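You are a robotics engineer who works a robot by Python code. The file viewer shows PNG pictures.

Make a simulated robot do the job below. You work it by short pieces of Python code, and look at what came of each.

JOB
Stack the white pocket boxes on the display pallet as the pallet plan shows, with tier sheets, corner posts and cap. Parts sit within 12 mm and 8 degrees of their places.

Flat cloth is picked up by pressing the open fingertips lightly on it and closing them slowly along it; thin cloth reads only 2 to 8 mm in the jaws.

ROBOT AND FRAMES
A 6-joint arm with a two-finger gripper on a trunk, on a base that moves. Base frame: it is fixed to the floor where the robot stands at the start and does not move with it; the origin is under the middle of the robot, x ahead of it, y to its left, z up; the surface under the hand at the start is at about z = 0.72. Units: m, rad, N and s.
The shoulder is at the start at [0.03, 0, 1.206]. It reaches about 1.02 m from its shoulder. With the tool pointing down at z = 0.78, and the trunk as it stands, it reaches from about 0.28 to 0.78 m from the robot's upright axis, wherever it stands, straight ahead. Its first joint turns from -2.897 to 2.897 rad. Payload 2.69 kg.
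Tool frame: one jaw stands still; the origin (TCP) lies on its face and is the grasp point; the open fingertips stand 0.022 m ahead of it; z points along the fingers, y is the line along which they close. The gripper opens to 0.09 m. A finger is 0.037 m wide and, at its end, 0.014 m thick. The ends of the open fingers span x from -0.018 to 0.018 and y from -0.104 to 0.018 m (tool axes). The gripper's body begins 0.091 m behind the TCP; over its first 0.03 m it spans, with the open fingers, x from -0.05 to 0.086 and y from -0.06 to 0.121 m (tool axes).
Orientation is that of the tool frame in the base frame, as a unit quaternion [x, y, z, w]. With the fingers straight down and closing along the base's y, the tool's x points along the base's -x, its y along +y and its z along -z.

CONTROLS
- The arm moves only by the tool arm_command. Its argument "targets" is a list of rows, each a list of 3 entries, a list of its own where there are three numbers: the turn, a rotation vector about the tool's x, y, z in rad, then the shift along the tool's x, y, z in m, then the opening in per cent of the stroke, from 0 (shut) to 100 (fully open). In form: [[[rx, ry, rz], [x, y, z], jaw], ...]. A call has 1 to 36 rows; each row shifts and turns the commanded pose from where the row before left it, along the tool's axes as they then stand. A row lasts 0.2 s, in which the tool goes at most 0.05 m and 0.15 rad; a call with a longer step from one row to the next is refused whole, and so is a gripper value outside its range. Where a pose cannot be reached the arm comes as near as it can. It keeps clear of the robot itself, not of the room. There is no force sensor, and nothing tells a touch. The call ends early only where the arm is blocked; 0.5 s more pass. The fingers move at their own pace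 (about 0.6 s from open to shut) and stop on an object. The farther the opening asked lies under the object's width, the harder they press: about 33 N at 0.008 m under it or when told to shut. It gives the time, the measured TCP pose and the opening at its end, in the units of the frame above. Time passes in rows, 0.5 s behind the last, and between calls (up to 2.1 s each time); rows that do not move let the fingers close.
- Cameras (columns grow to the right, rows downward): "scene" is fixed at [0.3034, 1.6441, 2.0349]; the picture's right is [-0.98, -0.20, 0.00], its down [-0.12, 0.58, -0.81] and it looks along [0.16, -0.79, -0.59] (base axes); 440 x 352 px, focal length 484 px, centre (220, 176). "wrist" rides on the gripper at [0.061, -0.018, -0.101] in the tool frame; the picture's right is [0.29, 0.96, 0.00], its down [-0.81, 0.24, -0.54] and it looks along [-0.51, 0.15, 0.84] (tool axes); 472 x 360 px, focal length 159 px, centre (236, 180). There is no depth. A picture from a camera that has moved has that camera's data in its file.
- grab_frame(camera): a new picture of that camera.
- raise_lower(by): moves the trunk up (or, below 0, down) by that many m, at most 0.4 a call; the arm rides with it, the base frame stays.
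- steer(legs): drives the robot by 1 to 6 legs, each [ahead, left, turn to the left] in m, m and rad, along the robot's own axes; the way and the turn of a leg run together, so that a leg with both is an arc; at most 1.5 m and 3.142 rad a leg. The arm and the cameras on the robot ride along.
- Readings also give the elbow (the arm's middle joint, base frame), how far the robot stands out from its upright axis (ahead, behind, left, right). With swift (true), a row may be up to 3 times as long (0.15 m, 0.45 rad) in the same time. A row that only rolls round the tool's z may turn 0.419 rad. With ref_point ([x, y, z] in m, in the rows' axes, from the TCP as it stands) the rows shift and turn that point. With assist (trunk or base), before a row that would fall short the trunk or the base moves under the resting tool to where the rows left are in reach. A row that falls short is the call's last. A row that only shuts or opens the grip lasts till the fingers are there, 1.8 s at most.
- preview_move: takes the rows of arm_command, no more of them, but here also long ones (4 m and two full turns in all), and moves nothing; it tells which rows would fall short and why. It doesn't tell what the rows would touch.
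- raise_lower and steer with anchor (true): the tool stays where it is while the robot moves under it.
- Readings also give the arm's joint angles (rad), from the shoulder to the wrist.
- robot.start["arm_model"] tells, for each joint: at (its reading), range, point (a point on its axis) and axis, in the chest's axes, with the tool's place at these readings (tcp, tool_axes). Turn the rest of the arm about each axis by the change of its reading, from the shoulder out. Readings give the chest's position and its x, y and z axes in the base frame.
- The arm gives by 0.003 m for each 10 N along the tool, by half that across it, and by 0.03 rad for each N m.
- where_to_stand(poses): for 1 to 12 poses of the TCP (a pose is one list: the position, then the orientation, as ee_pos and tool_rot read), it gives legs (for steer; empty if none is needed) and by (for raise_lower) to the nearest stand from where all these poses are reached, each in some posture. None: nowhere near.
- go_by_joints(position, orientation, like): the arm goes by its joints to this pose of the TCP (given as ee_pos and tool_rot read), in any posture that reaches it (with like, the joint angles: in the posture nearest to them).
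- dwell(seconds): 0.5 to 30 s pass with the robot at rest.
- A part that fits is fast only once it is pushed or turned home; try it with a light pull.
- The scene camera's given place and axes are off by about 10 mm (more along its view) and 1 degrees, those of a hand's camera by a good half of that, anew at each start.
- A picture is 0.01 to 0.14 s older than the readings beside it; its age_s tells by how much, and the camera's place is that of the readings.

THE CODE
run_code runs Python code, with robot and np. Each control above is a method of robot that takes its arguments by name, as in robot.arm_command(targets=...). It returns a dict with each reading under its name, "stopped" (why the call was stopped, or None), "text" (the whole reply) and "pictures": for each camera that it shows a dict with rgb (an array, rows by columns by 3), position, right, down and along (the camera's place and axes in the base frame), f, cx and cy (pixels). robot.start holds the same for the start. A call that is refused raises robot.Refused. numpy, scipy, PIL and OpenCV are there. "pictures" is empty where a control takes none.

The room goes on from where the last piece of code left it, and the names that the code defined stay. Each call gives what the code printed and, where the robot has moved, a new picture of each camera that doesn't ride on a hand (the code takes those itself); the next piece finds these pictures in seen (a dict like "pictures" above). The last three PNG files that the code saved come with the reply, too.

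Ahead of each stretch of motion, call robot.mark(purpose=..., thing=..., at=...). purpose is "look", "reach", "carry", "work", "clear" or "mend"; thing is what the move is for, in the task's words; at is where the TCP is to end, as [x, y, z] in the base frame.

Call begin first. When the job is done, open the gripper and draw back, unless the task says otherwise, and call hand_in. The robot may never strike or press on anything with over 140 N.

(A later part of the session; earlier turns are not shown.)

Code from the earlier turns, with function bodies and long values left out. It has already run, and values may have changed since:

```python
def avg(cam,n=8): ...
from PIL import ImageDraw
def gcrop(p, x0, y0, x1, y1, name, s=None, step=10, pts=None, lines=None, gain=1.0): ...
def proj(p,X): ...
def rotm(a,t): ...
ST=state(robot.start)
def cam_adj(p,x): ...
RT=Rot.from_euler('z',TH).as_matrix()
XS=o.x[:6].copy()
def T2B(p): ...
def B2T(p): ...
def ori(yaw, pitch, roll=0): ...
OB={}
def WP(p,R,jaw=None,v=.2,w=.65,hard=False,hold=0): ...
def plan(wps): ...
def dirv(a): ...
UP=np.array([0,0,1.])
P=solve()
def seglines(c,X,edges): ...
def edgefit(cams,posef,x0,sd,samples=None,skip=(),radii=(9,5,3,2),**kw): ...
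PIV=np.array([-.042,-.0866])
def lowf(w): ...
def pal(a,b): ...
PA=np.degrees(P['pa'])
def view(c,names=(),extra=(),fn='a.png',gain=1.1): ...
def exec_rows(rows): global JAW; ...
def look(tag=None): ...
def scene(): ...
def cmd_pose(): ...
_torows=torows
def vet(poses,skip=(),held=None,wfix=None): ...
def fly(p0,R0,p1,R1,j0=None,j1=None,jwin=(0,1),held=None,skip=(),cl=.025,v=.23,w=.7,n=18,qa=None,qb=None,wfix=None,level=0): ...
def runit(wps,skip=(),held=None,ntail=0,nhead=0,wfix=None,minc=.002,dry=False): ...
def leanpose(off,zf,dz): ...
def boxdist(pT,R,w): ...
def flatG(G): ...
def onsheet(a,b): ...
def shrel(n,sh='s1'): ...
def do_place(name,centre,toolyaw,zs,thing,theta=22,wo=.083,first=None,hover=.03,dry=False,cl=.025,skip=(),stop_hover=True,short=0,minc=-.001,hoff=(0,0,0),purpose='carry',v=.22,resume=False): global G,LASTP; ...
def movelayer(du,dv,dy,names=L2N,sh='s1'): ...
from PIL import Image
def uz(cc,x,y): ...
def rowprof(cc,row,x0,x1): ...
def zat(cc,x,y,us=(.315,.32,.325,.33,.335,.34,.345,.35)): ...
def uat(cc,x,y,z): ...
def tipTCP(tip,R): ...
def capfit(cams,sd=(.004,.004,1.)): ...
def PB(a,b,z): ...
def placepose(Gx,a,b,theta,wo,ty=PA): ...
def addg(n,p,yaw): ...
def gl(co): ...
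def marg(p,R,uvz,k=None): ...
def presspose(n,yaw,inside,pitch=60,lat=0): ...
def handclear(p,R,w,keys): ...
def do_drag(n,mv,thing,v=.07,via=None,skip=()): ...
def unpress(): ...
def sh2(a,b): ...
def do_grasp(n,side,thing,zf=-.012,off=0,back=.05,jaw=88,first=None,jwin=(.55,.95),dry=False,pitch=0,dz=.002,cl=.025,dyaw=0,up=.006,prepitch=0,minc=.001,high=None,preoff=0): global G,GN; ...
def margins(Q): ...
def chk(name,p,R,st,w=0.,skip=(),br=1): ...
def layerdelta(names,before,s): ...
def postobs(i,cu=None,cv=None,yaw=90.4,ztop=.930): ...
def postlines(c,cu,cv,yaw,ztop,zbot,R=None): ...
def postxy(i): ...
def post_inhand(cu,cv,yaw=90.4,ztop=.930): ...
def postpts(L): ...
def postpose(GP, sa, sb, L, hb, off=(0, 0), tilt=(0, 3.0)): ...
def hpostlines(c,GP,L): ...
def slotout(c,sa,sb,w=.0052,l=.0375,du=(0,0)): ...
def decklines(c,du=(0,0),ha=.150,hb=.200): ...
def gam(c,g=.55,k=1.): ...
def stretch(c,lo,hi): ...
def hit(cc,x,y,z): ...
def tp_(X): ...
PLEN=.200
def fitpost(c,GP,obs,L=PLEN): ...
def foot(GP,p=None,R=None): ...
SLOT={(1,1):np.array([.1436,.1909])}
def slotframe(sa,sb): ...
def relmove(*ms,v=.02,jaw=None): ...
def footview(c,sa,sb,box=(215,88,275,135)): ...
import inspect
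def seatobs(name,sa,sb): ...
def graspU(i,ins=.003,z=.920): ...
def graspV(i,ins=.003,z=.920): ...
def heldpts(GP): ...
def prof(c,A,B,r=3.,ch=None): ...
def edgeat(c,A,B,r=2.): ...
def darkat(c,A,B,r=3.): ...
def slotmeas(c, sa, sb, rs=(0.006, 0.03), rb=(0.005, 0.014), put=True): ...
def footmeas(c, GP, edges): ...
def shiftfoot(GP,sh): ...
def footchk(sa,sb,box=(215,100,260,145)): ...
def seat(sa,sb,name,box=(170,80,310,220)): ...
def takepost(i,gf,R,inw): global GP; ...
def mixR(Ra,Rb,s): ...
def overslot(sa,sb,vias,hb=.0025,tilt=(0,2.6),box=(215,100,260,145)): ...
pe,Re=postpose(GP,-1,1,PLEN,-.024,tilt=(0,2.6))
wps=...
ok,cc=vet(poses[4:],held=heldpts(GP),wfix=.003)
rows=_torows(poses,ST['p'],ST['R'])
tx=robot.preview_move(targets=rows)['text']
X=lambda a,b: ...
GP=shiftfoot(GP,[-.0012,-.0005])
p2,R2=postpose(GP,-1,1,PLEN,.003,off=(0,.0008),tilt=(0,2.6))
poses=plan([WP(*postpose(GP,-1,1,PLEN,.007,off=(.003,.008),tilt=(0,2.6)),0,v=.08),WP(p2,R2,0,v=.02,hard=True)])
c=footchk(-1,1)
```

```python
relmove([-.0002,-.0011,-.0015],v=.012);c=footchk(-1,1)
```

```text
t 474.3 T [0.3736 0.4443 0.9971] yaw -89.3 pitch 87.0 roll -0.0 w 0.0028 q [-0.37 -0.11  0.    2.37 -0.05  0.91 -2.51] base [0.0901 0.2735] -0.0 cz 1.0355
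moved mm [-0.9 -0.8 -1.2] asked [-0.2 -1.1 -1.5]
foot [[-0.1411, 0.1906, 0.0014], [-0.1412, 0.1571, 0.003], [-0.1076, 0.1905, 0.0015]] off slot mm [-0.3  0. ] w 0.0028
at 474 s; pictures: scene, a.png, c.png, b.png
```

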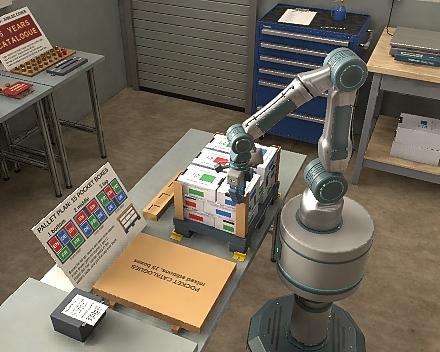

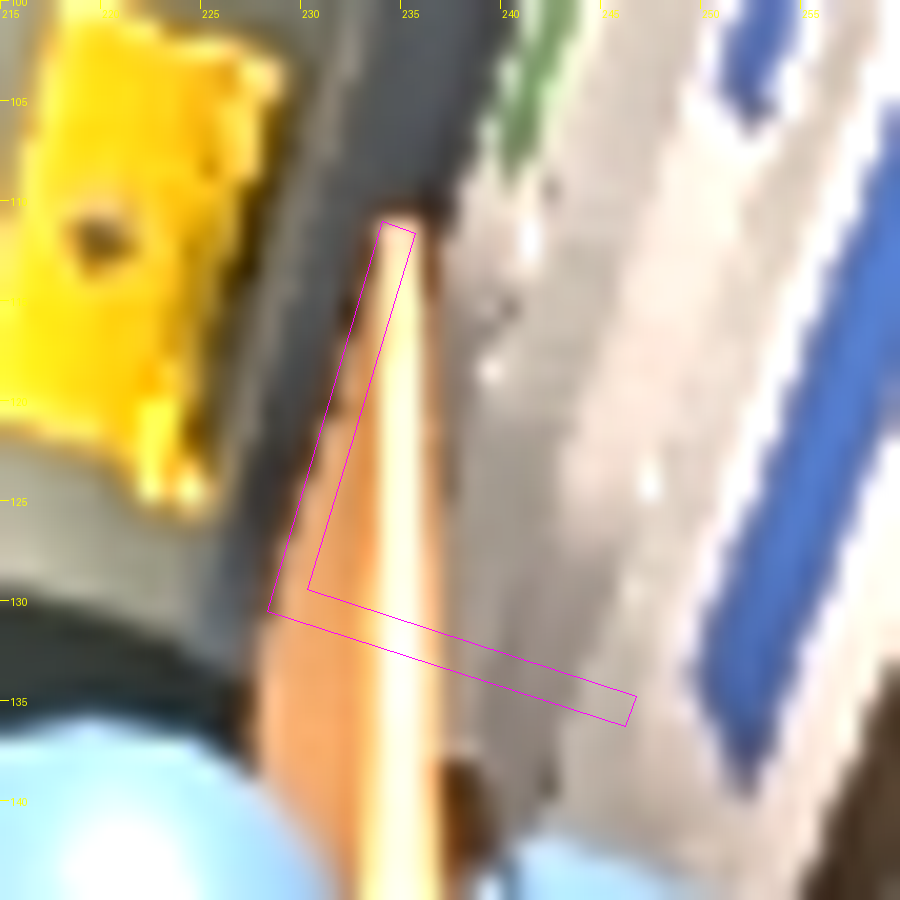

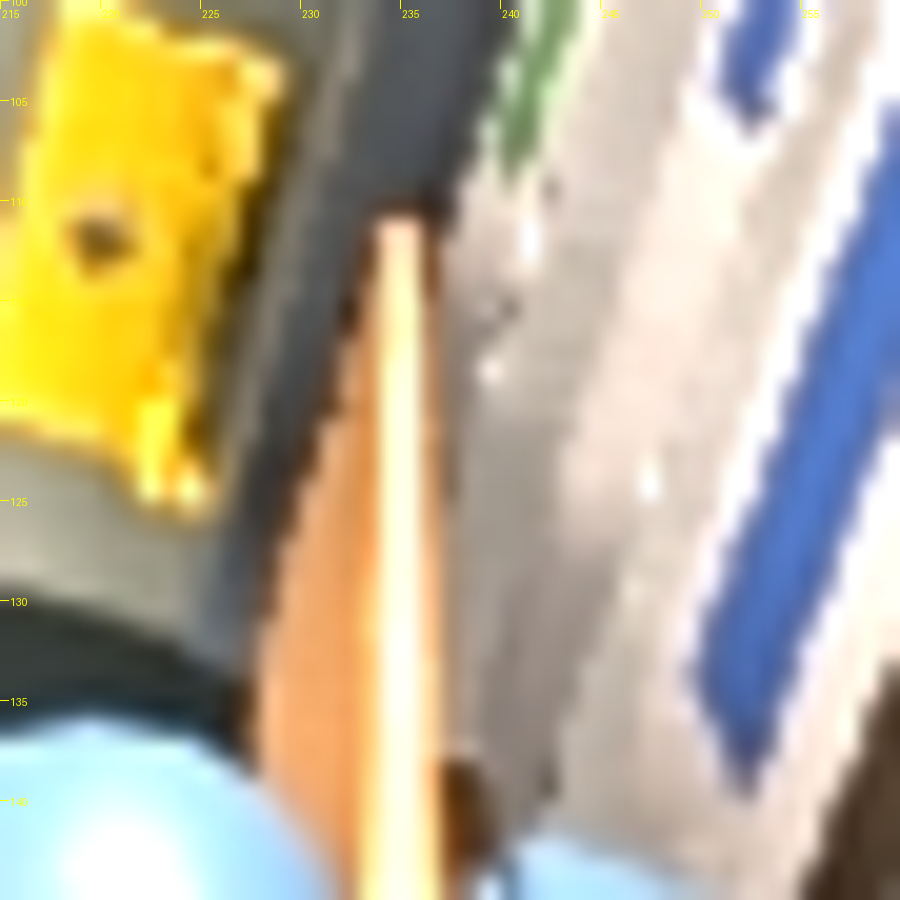

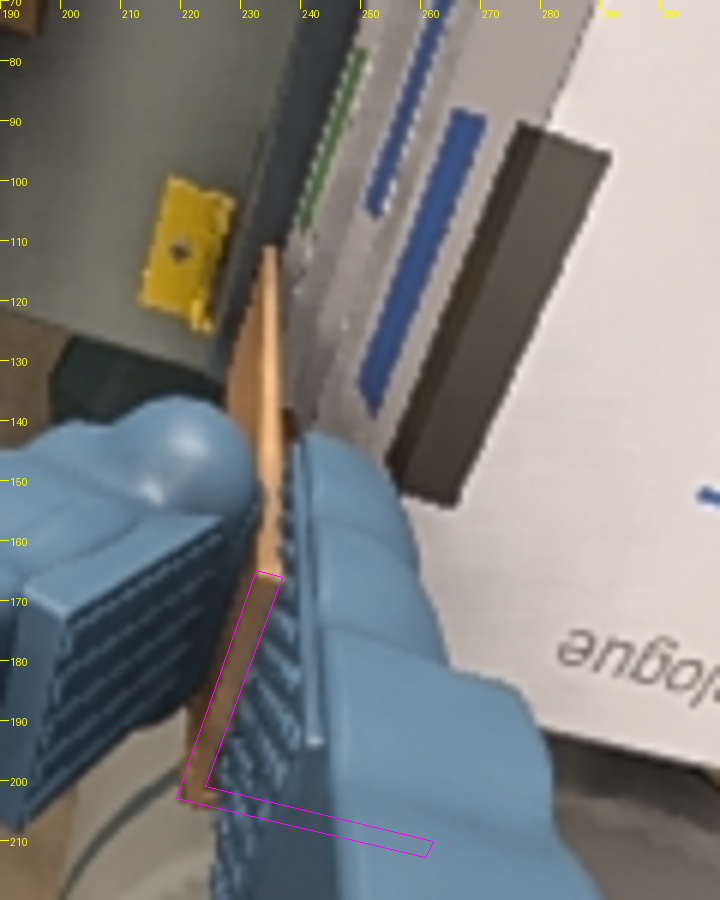

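```python
ax=B2T(ST['R']@GP[0][:,2]);relmove(-ax*.0075,v=.015);c=footchk(-1,1)
```

```text
t 475.3 T [0.373  0.4442 0.9906] yaw -89.3 pitch 87.0 roll -0.0 w 0.0028 q [-0.37 -0.1   0.    2.38 -0.06  0.89 -2.51] base [0.0901 0.2735] -0.0 cz 1.0354
moved mm [ 0.4 -0.2 -6.6] asked [ 0.  -0.4 -7.5]
foot [[-0.1409, 0.1903, -0.0052], [-0.141, 0.1568, -0.0035], [-0.1074, 0.1902, -0.0052]] off slot mm [-0.1 -0.3] w 0.0028
at 475 s; pictures: scene, a.png, c.png, b.png
```

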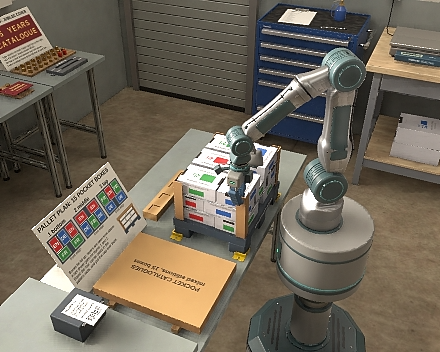

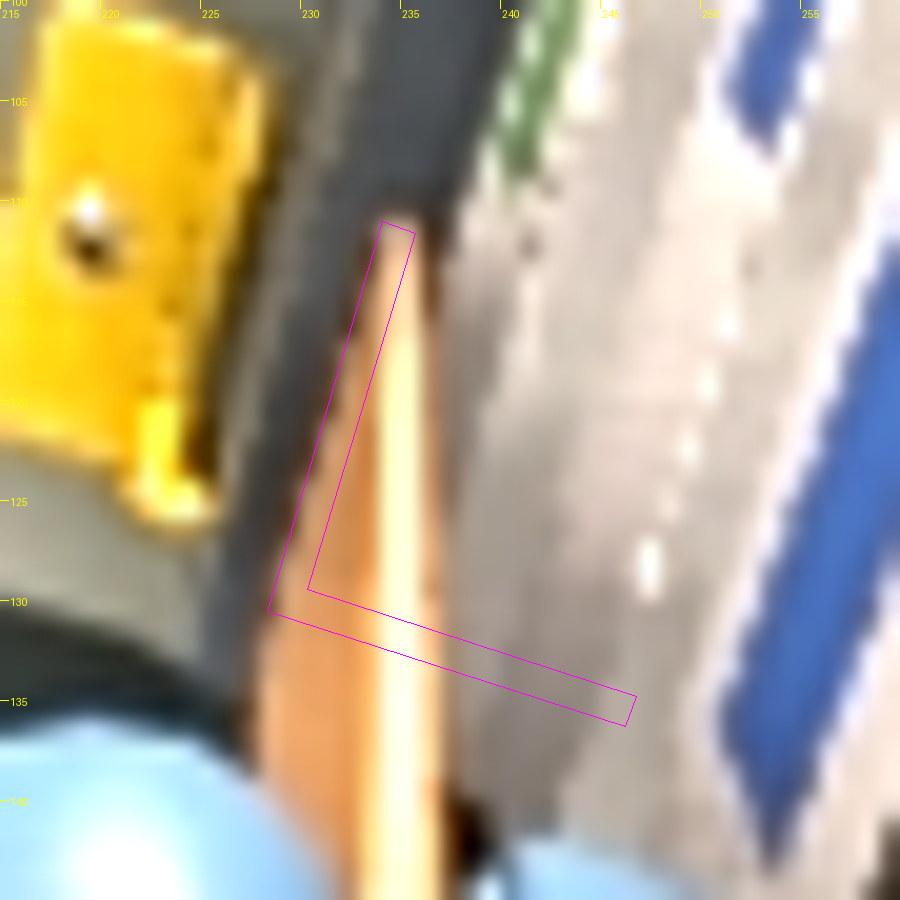

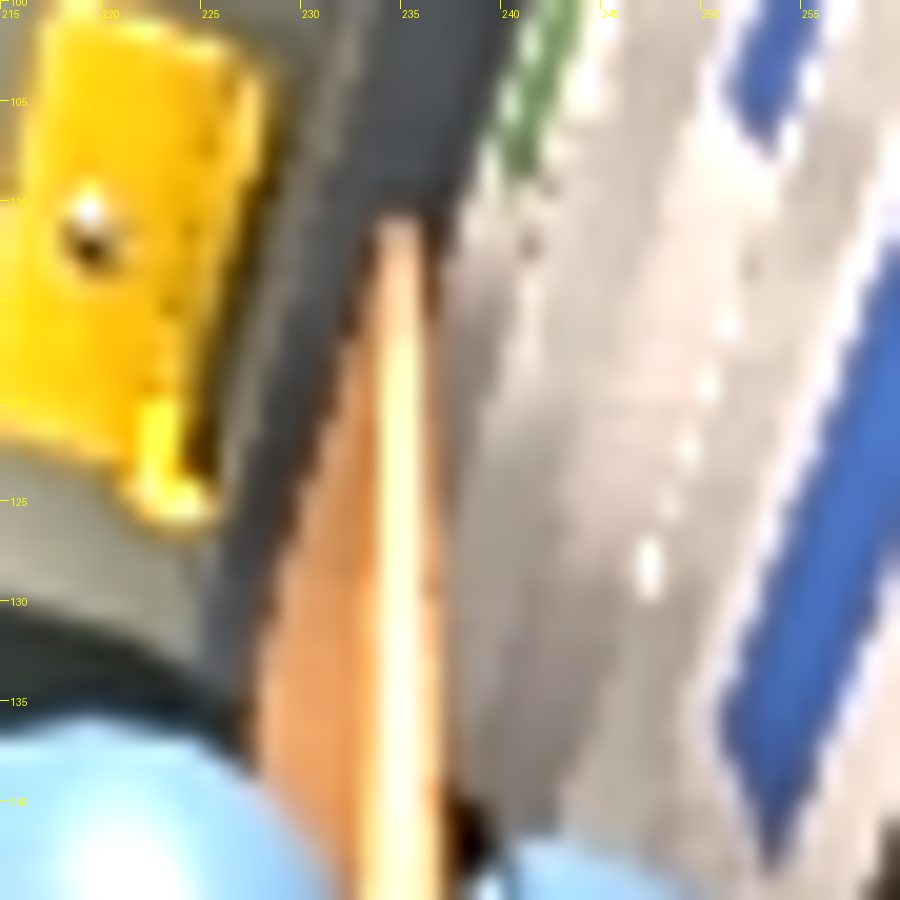

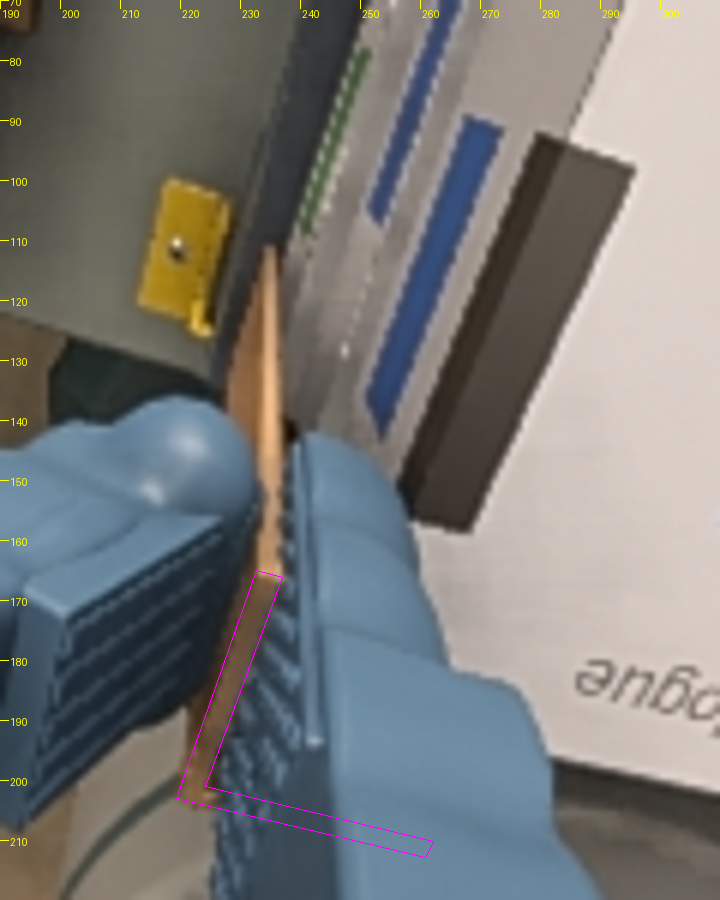

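```python
c=seat(-1,1,'Pfl')
s=scene();gcrop(s,150,110,300,260,'s.png',lines=sum([postlines(s,*slotframe(sa,sb)[0][:2],slotframe(sa,sb)[1],.9806,.8056)[:6] for sa in(1,-1) for sb in(1,-1)],[]))
```

```text
t 476.7 T [0.3737 0.4442 0.9704] yaw -89.3 pitch 87.0 roll -0.0 w 0.0028 q [-0.37 -0.06  0.    2.41 -0.06  0.82 -2.5 ] base [0.0901 0.2735] -0.0 cz 1.0354
moved mm [ -0.8  -0.8 -19.7] asked [  0.   -0.9 -18.8]
[[-0.1417, 0.1895, -0.0249], [-0.1418, 0.1561, -0.0233], [-0.1082, 0.1895, -0.0249]]
t 478.5 T [0.3735 0.4442 1.0304] yaw -93.7 pitch 87.0 roll -4.3 w 0.0145 q [-0.38 -0.16  0.    2.31 -0.05  1.02 -2.51] base [0.0901 0.2735] -0.0 cz 1.0354
at 478 s; pictures: scene, b.png, a.png, s.png
```

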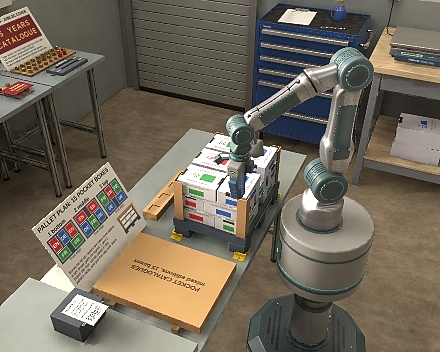

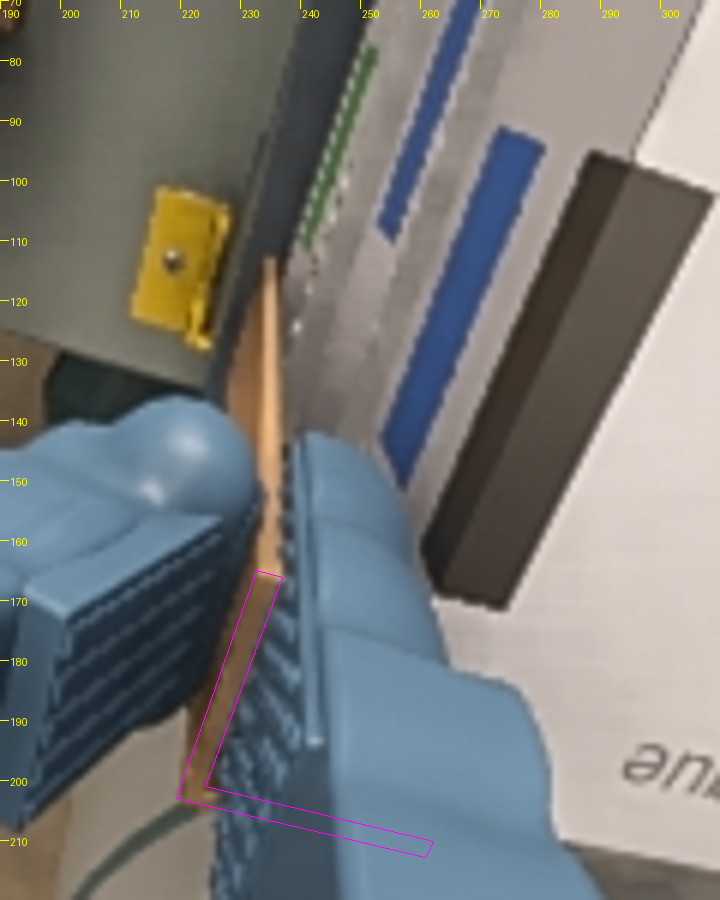

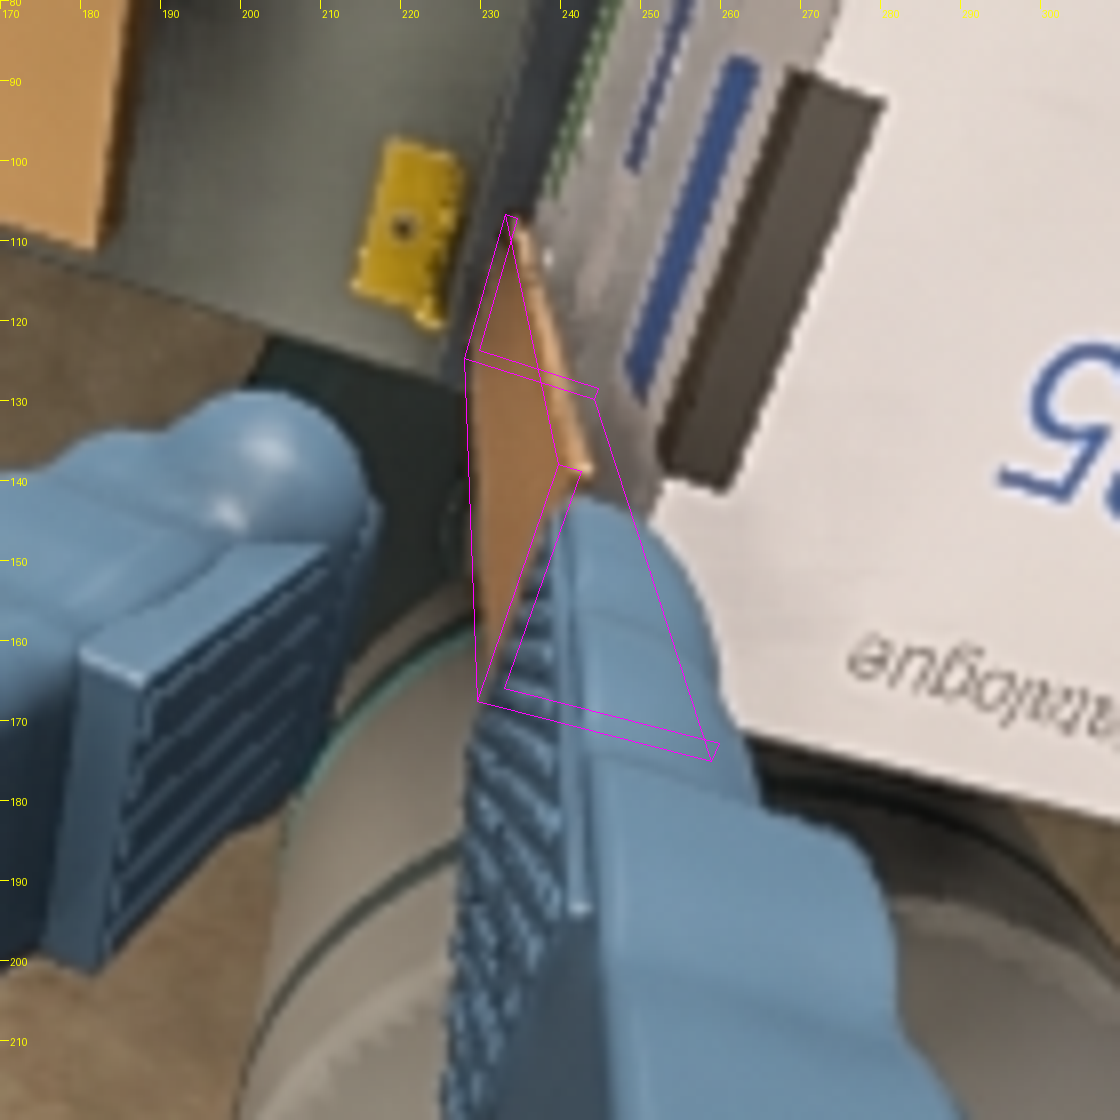

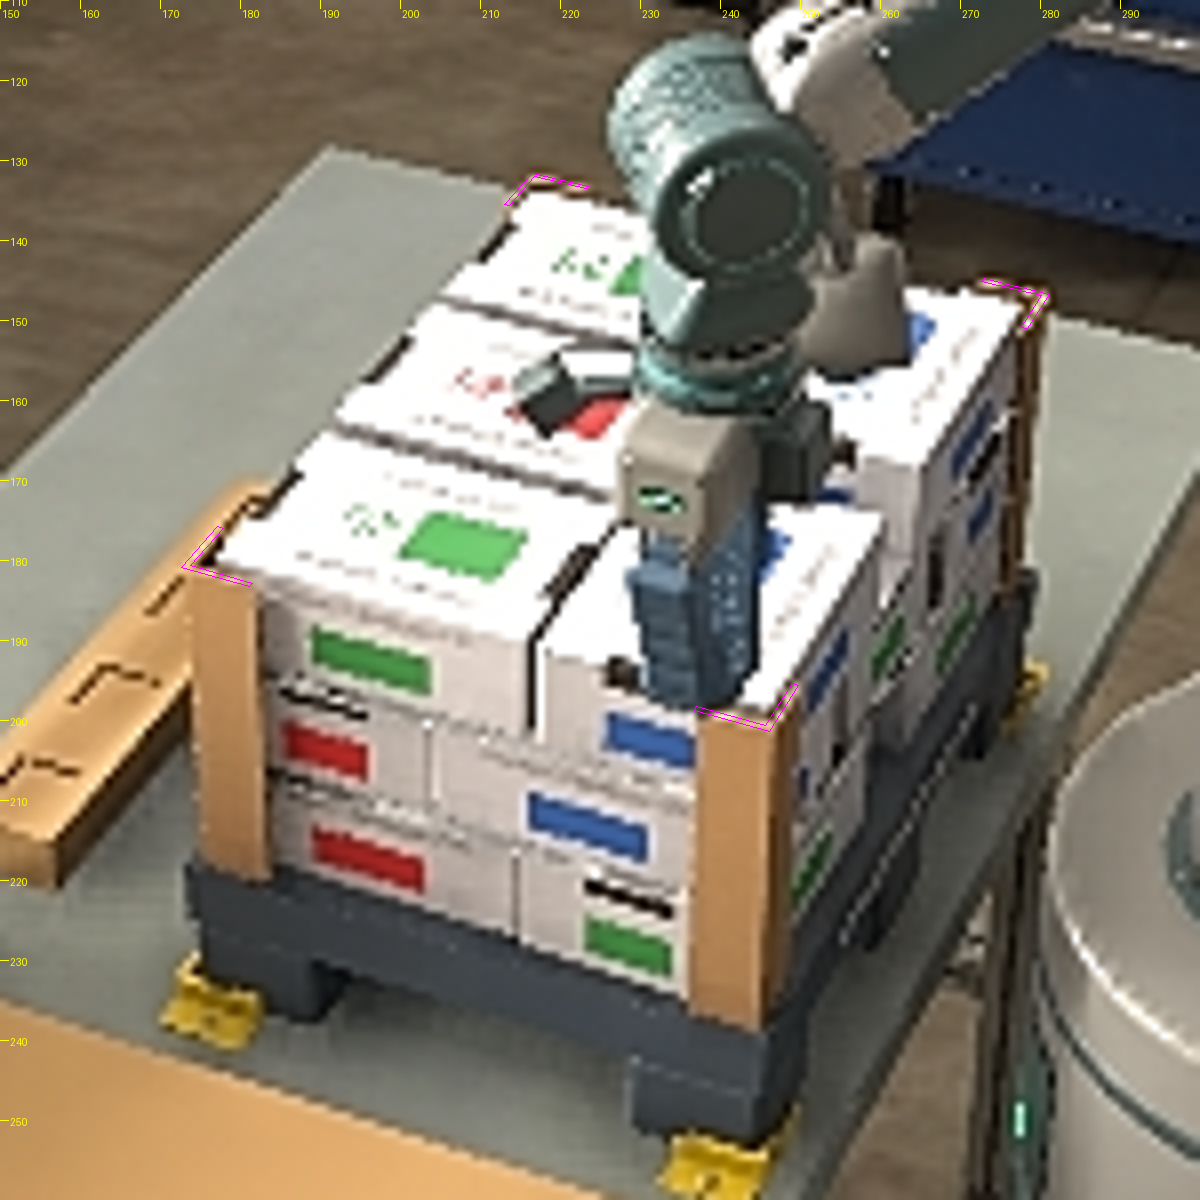

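```python
s=cam_adj(avg('scene',8),XS);S_cap0=s
def caplines(c,ctr,Rc,L=.398,W=.298,H=.035):
    # ctr: centre of the top face (table frame); Rc columns: long axis, short axis, up
    X=np.array([ctr+Rc@np.array([a*L/2,b*W/2,-z]) for z in(0,H) for a,b in((1,1),(1,-1),(-1,-1),(-1,1))])
    return seglines(c,X@RT.T,[(k,(k+1)%4) for k in range(4)]+[(4+k,4+(k+1)%4) for k in range(4)]+[(k,k+4) for k in range(4)])
gcrop(s,85,220,250,345,'s.png',lines=caplines(s,np.array([.535,.686,.7747]),rotm(UP,np.radians(.5))))
c=look();view(c,extra=caplines(c,np.array([.535,.686,.7747]),rotm(UP,np.radians(.5))))
```

```text
at 478 s; pictures: s.png, a.png
```

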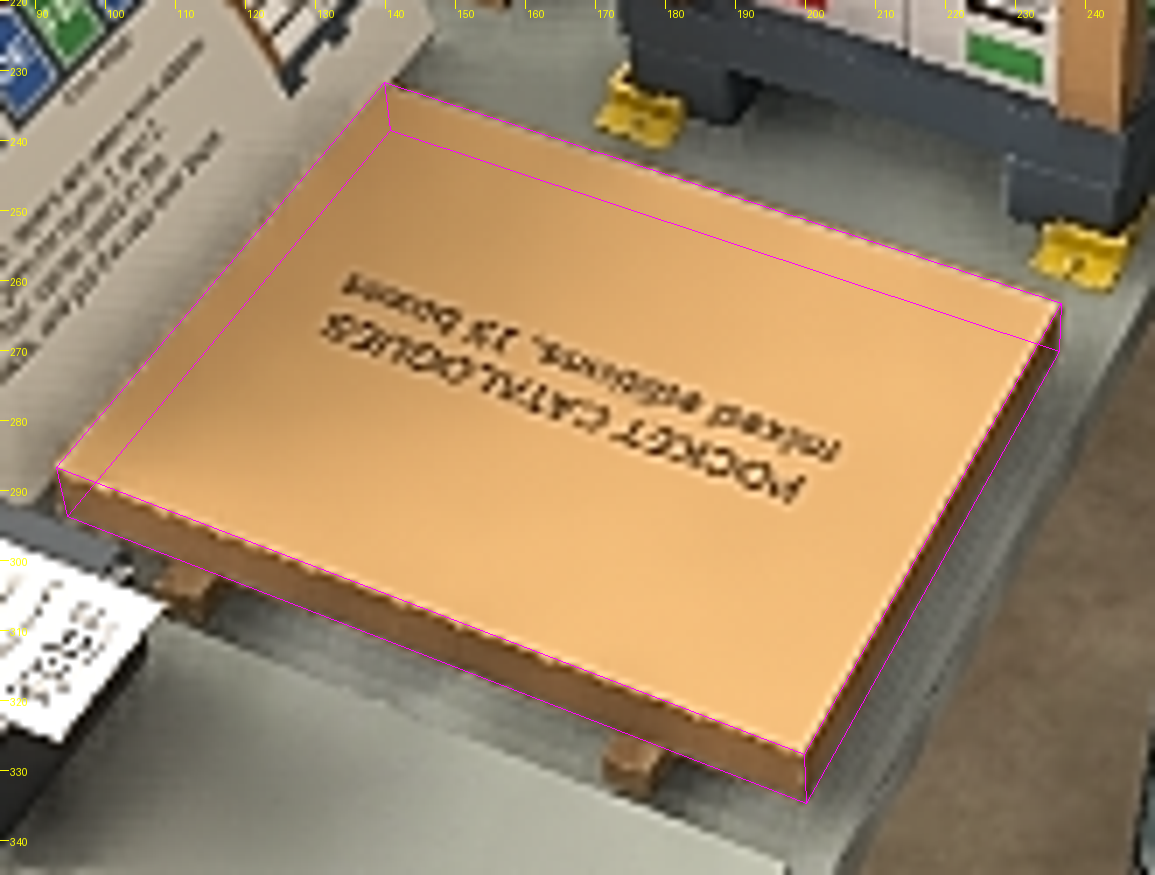

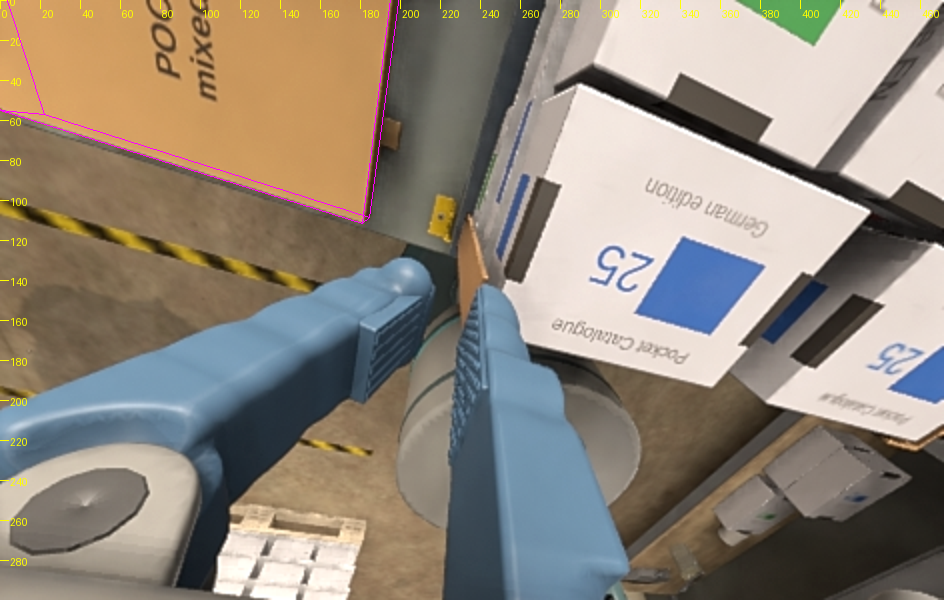

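```python
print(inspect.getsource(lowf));print(np.round(lowf(.035),4));print(np.round(lowf(.003),4))
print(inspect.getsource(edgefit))
Rp=ori(.5,0,180);Rq=ori(PA-90,0,180)
pp=np.array([.336-.010,.6845,.7397]);pq=np.r_[pal(.001,.1978+.010),.950]
for st in[(.09,.2735,-.17),(.09,.2735,0),(.09,.2735,.1),(.05,.35,-.1),(0,.4,-.17),(0,.4,0),(-.1,.5,-.17),(-.1,.5,0),(-.2,.6,-.17),(-.2,.6,0),(-.3,.68,-.1)]:
    print(st);chk('  pre',pp-[.05,0,0],Rp,st,.06,('cap','battens'));chk('  pick',pp,Rp,st,.035,('cap','battens'));chk('  lift',pp+[0,0,.28],Rp,st,.035,('cap',));chk('  place',pq,Rq,st,.035,('cap',));chk('  hov',pq+[0,0,.06],Rq,st,.035,('cap',));chk('  out',pq+[0,.05,0],Rq,st,.035,('cap',))
```

```text
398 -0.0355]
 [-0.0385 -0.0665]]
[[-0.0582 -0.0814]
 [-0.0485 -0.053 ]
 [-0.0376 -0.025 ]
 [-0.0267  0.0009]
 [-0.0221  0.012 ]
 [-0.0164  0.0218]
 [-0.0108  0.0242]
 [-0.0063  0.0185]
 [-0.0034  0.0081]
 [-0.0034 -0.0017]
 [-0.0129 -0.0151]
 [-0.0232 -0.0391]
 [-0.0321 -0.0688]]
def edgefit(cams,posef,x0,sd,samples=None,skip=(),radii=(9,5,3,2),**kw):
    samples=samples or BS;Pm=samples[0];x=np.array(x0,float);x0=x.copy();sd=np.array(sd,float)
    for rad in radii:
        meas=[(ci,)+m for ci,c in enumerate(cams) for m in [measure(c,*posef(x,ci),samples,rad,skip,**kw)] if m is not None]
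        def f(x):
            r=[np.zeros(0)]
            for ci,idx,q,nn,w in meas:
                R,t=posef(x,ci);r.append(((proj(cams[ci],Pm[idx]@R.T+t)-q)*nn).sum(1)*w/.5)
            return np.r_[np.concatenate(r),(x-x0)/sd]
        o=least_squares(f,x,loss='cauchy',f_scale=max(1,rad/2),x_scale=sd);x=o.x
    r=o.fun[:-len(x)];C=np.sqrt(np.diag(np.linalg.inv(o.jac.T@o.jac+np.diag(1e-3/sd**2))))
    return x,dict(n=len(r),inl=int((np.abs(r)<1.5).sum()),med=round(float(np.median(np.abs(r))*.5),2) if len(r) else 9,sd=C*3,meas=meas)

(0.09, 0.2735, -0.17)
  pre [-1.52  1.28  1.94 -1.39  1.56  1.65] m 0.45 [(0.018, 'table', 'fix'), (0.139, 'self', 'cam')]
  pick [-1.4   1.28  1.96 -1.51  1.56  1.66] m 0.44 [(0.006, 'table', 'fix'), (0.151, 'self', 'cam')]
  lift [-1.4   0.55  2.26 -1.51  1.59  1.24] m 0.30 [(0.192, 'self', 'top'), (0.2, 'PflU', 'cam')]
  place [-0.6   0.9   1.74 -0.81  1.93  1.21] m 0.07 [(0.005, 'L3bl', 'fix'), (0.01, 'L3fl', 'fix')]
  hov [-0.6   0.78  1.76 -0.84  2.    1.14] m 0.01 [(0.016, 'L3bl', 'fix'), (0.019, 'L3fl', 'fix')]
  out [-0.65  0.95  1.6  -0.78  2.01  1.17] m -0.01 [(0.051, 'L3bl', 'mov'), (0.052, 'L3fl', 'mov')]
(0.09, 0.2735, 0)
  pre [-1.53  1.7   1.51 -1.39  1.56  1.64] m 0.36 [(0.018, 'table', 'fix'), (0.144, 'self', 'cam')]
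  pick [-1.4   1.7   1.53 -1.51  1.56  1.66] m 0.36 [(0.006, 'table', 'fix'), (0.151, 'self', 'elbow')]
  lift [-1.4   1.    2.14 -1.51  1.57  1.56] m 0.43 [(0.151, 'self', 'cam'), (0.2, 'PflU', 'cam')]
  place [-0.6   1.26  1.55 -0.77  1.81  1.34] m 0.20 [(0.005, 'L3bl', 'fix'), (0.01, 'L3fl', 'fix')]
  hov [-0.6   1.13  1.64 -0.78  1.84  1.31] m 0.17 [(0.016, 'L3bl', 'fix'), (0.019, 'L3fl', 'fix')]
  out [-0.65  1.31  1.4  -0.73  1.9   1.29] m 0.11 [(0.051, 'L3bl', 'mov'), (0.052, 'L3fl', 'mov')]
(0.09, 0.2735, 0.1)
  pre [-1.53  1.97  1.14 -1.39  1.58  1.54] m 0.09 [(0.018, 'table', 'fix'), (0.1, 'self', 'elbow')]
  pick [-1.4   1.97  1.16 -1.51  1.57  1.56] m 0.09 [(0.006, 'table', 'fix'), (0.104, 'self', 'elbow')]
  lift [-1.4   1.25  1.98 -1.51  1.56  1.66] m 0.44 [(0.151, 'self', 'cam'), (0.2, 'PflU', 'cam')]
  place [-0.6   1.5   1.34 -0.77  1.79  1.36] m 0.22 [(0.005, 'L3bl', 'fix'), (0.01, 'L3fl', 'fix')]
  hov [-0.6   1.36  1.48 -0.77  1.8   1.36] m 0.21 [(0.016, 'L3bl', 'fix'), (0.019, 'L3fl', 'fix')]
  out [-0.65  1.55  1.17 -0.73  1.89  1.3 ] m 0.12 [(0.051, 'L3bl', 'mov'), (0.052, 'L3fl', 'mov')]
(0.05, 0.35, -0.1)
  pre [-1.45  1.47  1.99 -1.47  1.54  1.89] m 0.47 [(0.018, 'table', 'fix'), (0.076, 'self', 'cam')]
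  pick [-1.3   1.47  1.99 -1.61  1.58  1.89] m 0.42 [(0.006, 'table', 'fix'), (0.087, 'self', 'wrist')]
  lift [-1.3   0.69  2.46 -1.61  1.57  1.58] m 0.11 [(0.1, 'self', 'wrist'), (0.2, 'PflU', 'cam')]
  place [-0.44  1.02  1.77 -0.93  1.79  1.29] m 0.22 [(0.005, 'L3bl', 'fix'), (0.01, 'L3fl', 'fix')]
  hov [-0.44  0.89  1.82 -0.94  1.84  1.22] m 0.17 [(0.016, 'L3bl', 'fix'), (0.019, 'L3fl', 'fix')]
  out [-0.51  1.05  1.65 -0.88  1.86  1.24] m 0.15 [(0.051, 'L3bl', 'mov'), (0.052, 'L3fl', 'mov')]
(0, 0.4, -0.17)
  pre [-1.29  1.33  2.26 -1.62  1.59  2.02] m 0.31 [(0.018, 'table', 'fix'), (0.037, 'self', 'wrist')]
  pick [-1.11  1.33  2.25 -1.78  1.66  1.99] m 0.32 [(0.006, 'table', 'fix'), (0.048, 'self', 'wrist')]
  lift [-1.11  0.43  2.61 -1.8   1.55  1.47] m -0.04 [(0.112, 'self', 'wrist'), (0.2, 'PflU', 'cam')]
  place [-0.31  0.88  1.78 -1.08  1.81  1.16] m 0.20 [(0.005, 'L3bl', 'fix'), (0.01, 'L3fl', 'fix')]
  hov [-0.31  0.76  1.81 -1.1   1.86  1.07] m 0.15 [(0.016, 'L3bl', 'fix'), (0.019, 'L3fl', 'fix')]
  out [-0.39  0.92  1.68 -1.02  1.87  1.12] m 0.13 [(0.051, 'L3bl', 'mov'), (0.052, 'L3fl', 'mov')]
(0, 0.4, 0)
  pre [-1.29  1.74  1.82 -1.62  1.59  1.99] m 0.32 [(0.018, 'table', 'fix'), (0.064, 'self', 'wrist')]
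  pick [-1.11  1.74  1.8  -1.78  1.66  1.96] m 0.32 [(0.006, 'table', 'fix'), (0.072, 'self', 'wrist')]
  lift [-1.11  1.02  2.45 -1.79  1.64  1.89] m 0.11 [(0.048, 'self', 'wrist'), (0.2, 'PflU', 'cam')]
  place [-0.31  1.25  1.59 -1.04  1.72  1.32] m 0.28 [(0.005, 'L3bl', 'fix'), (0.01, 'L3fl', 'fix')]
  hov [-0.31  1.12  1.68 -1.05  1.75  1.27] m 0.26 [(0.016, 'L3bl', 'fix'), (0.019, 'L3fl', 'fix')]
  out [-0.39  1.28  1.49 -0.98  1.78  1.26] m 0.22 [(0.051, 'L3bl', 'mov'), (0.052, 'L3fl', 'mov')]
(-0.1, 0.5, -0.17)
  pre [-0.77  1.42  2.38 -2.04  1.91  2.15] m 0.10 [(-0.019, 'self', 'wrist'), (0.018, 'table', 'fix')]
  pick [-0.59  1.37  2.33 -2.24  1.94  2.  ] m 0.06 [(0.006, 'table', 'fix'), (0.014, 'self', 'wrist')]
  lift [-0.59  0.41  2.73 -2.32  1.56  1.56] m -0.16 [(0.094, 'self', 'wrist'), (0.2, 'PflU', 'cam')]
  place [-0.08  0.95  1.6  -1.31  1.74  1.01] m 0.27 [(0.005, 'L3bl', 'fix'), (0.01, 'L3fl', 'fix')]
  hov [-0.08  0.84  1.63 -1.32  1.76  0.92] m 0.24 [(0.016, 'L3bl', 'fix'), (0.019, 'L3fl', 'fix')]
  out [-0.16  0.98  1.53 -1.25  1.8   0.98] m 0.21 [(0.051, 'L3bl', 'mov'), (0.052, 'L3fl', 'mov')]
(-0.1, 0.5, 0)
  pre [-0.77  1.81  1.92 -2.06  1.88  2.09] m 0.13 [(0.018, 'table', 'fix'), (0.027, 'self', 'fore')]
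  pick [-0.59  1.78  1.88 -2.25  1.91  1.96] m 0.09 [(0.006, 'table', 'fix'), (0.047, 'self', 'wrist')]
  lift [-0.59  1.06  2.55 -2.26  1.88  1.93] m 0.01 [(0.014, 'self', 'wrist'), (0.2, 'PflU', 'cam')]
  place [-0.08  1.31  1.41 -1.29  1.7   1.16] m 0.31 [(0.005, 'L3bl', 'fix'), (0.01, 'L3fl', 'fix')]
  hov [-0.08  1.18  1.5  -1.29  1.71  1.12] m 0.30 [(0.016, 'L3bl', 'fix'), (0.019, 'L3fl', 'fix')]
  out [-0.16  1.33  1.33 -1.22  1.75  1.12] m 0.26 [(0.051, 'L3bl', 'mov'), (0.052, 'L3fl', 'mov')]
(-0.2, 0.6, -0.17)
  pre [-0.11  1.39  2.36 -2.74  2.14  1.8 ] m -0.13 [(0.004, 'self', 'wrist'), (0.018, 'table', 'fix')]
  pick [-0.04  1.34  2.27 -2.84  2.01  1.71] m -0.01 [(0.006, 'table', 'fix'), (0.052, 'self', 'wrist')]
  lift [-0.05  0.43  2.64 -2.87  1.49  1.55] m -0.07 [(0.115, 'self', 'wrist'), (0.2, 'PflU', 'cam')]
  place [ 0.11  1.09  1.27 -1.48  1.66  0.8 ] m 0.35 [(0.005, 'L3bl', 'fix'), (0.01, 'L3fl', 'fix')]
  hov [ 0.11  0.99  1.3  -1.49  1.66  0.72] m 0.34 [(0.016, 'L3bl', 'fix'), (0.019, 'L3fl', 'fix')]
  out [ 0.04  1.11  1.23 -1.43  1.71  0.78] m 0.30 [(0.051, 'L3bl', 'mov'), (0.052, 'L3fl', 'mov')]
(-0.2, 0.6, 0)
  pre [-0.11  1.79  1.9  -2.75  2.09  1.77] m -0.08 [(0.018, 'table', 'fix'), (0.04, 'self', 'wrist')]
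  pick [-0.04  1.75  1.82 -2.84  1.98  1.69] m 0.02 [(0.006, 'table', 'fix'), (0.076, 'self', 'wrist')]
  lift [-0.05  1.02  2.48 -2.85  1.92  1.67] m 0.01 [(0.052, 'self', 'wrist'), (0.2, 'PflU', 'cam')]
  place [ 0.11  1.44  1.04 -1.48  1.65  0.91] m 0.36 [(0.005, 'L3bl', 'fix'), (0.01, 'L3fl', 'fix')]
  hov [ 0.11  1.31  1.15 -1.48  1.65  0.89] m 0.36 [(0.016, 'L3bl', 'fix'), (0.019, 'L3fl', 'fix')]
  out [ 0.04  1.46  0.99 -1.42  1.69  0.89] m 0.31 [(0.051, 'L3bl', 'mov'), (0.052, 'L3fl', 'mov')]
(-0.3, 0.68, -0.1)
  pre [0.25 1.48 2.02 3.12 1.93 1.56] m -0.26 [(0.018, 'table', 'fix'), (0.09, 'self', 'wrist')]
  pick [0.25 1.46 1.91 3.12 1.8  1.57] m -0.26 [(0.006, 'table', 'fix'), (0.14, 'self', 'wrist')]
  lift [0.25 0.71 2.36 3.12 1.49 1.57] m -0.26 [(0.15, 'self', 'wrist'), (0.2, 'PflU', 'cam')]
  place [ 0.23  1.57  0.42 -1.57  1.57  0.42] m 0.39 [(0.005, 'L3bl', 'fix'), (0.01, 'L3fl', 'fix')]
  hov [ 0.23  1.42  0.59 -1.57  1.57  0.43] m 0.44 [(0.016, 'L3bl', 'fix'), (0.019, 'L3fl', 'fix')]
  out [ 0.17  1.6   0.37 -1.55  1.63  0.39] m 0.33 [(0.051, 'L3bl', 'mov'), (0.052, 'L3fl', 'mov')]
at 478 s; pictures: none, as the robot has not moved
```

```python
print(np.round(lowf(.035),4))
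im=Image.new('RGB',(1200,900),'white');d=ImageDraw.Draw(im);f_=lambda y,z:(800+z*7000,600+y*7000)
for w_,col in((.003,'gray'),(.034,'blue'),(.05,'green')):
    d.line([f_(*p) for p in lowf(w_)],fill=col,width=2)
d.line([f_(0,-.09),f_(0,.022),f_(.015,.016),f_(.015,-.03),f_(.022,-.04),f_(.022,-.09)],fill='black',width=2)
for z0,col in((.010,'red'),(0,'orange')): d.line([f_(0,z0+.003),f_(0,z0),f_(-.035,z0),f_(-.035,.055)],fill=col,width=2)
im.save('a.png')
```

```text
[[-0.059  -0.087 ]
 [-0.0592 -0.057 ]
 [-0.058  -0.027 ]
 [-0.0562  0.0011]
 [-0.0555  0.0131]
 [-0.0534  0.0241]
 [-0.0489  0.0283]
 [-0.0428  0.0244]
 [-0.0366  0.0156]
 [-0.0334  0.0062]
 [-0.038  -0.0095]
 [-0.0398 -0.0355]
 [-0.0385 -0.0665]]
at 478 s; pictures: a.png
```

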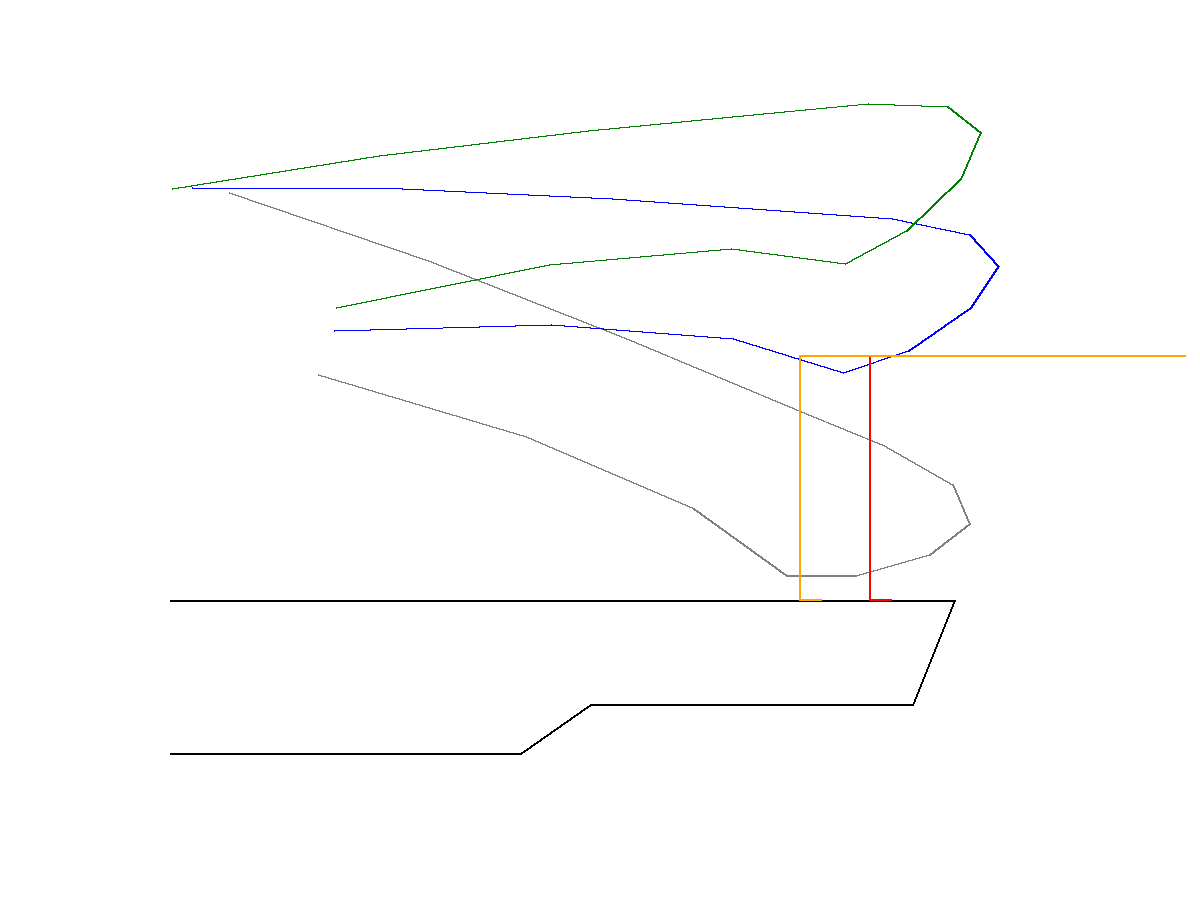

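```python
for k in('L3bl','L3fl','L3br','L3fr','L3bm','s2'):
    cc,h_,a=OB[k];X=np.array([cc+dirv(a)*sx*h_[0]+dirv(a+90)*sy*h_[1] for sx in(1,-1) for sy in(1,-1)]);print(k,[tp_(x).tolist() for x in X],round(cc[2]+h_[2],4))
print(PIV)
TH=12.
def capgrip(edge,yaw,th=TH,zb=.0085,lift=0.):
    # edge: point of the rim's outer bottom edge (table frame) that lies on the fixed face at tool z = zb
    R=ori(yaw,th,180);return np.array(edge)-B2T(R[:,2])*zb+UP*lift,R
E0=np.array([.535,.686,.7397])-dirv(.5)*.199
pp,Rp=capgrip(E0,.5,lift=-.0015);pre=pp-B2T(Rp[:,2])*.05
pq,Rq=capgrip(np.r_[pal(.001,.1978),.950],PA-90)
for nm,p_,R_,st in(('pre',pre,Rp,-.17),('pick',pp,Rp,-.17),('lift',pp+UP*.28,Rp,.07),('place',pq,Rq,.07),('out',pq+[0,.06,0],Rq,.07)): chk(nm,p_,R_,(.09,.2735,st),.05,('cap','battens'))
wps=fly(B2T(ST['p']),ST['R'],pre,Rp,17,62,jwin=(.3,.8),cl=.035,n=26)
runit(wps,dry=True)
for w in wps[::2]: print(np.round(B2T(w['p']),3),np.round(B2T(w['R'][:,2]),2))
```

```text
L3bl [[0.135, 0.1809], [0.135, 0.0709], [-0.02, 0.1809], [-0.02, 0.0709]] 0.983
L3fl [[-0.0243, 0.0266], [-0.1342, 0.026], [-0.0252, 0.1816], [-0.1352, 0.181]] 0.9811
L3br [[0.1361, -0.0677], [0.1362, -0.1777], [-0.0189, -0.0678], [-0.0188, -0.1778]] 0.9817
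L3fr [[-0.0242, -0.1769], [-0.1342, -0.1773], [-0.0249, -0.0219], [-0.1349, -0.0223]] 0.9818
L3bm [[0.1369, 0.0558], [0.1354, -0.0542], [-0.018, 0.058], [-0.0196, -0.052]] 0.9823
s2 [[0.1388, -0.1834], [-0.1332, -0.186], [0.1352, 0.1886], [-0.1368, 0.186]] 0.9252
[-0.042  -0.0866]
pre [-1.51  1.13  2.05 -1.41  1.35  1.61] m 0.51 [(0.022, 'table', 'fix'), (0.139, 'self', 'cam')]
pick [-1.39  1.15  2.05 -1.54  1.36  1.63] m 0.51 [(0.003, 'table', 'fix'), (0.152, 'self', 'cam')]
lift [-1.39  1.05  2.11 -1.53  1.36  1.59] m 0.45 [(0.152, 'self', 'cam'), (0.202, 'PflU', 'cam')]
place [-0.59  1.3   1.54 -0.73  1.59  1.36] m 0.42 [(0.004, 'L3bl', 'fix'), (0.009, 'L3fl', 'fix')]
out [-0.66  1.36  1.36 -0.67  1.7   1.3 ] m 0.31 [(0.054, 'L3bl', 'mov'), (0.056, 'L3fl', 'mov')]
fly viol 0.000; rows 17 dq 0.38 margin 0.12 near [(0.022, 'table', 'fix', 16), (0.031, 'PflU', 'fix', 0), (0.032, 'PflV', 'fix', 0), (0.035, 'L3fl', 'fix', 0)] 
every row is in reach NOT RUN
[0.369 0.458 1.029] [ 0.04 -0.06 -1.  ]
[0.36  0.486 1.025] [ 0.14 -0.05 -0.99]
[0.35  0.511 1.015] [ 0.22 -0.05 -0.97]
[0.342 0.531 0.999] [ 0.31 -0.05 -0.95]
[0.334 0.55  0.977] [ 0.4  -0.06 -0.92]
[0.324 0.568 0.951] [ 0.48 -0.07 -0.88]
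[0.314 0.585 0.924] [ 0.55 -0.07 -0.83]
[0.303 0.603 0.897] [ 0.63 -0.07 -0.78]
[0.294 0.621 0.872] [ 0.7  -0.06 -0.71]
[0.287 0.639 0.848] [ 0.78 -0.05 -0.62]
[0.283 0.656 0.823] [ 0.85 -0.05 -0.52]
[0.281 0.671 0.796] [ 0.92 -0.03 -0.4 ]
[0.28  0.681 0.766] [ 0.96 -0.01 -0.27]
at 478 s; pictures: scene
```

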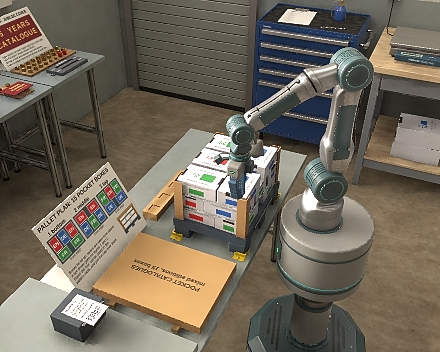

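```python
robot.mark(purpose='reach',thing='cap',at=T2B(pp).tolist())
pre=pp-B2T(Rp[:,2])*.045
wps=fly(B2T(ST['p']),ST['R'],pre,Rp,17,62,jwin=(.3,.8),cl=.04,n=26,v=.18,w=.52)
runit(wps)
c=look();c['rgb']=avg('wrist',5)['rgb'];CAPC=np.array([.535,.686,.7747]);CAPR=rotm(UP,np.radians(.5))
gcrop(c,0,0,472,360,'a.png',2,step=20,lines=caplines(c,CAPC,CAPR));gcrop(c,170,20,300,260,'b.png',5,step=10,lines=caplines(c,CAPC,CAPR))
```

```text
fly viol 0.000; rows 24 dq 0.21 margin 0.26 near [(0.018, 'table', 'fix', 23), (0.03, 'PflU', 'fix', 0), (0.03, 'PflV', 'fix', 0), (0.031, 'cap', 'fix', 23)] 
t 484.4 T [0.2853 0.6841 0.7499] yaw 0.4 pitch 12.1 roll -180.0 w 0.0561 q [-1.5   1.12  0.    2.06 -1.42  1.35  1.61] base [0.0901 0.2735] -0.0 cz 1.0365
err mm [1.7 0.3 0.6]
at 484 s; pictures: scene, a.png, b.png
```

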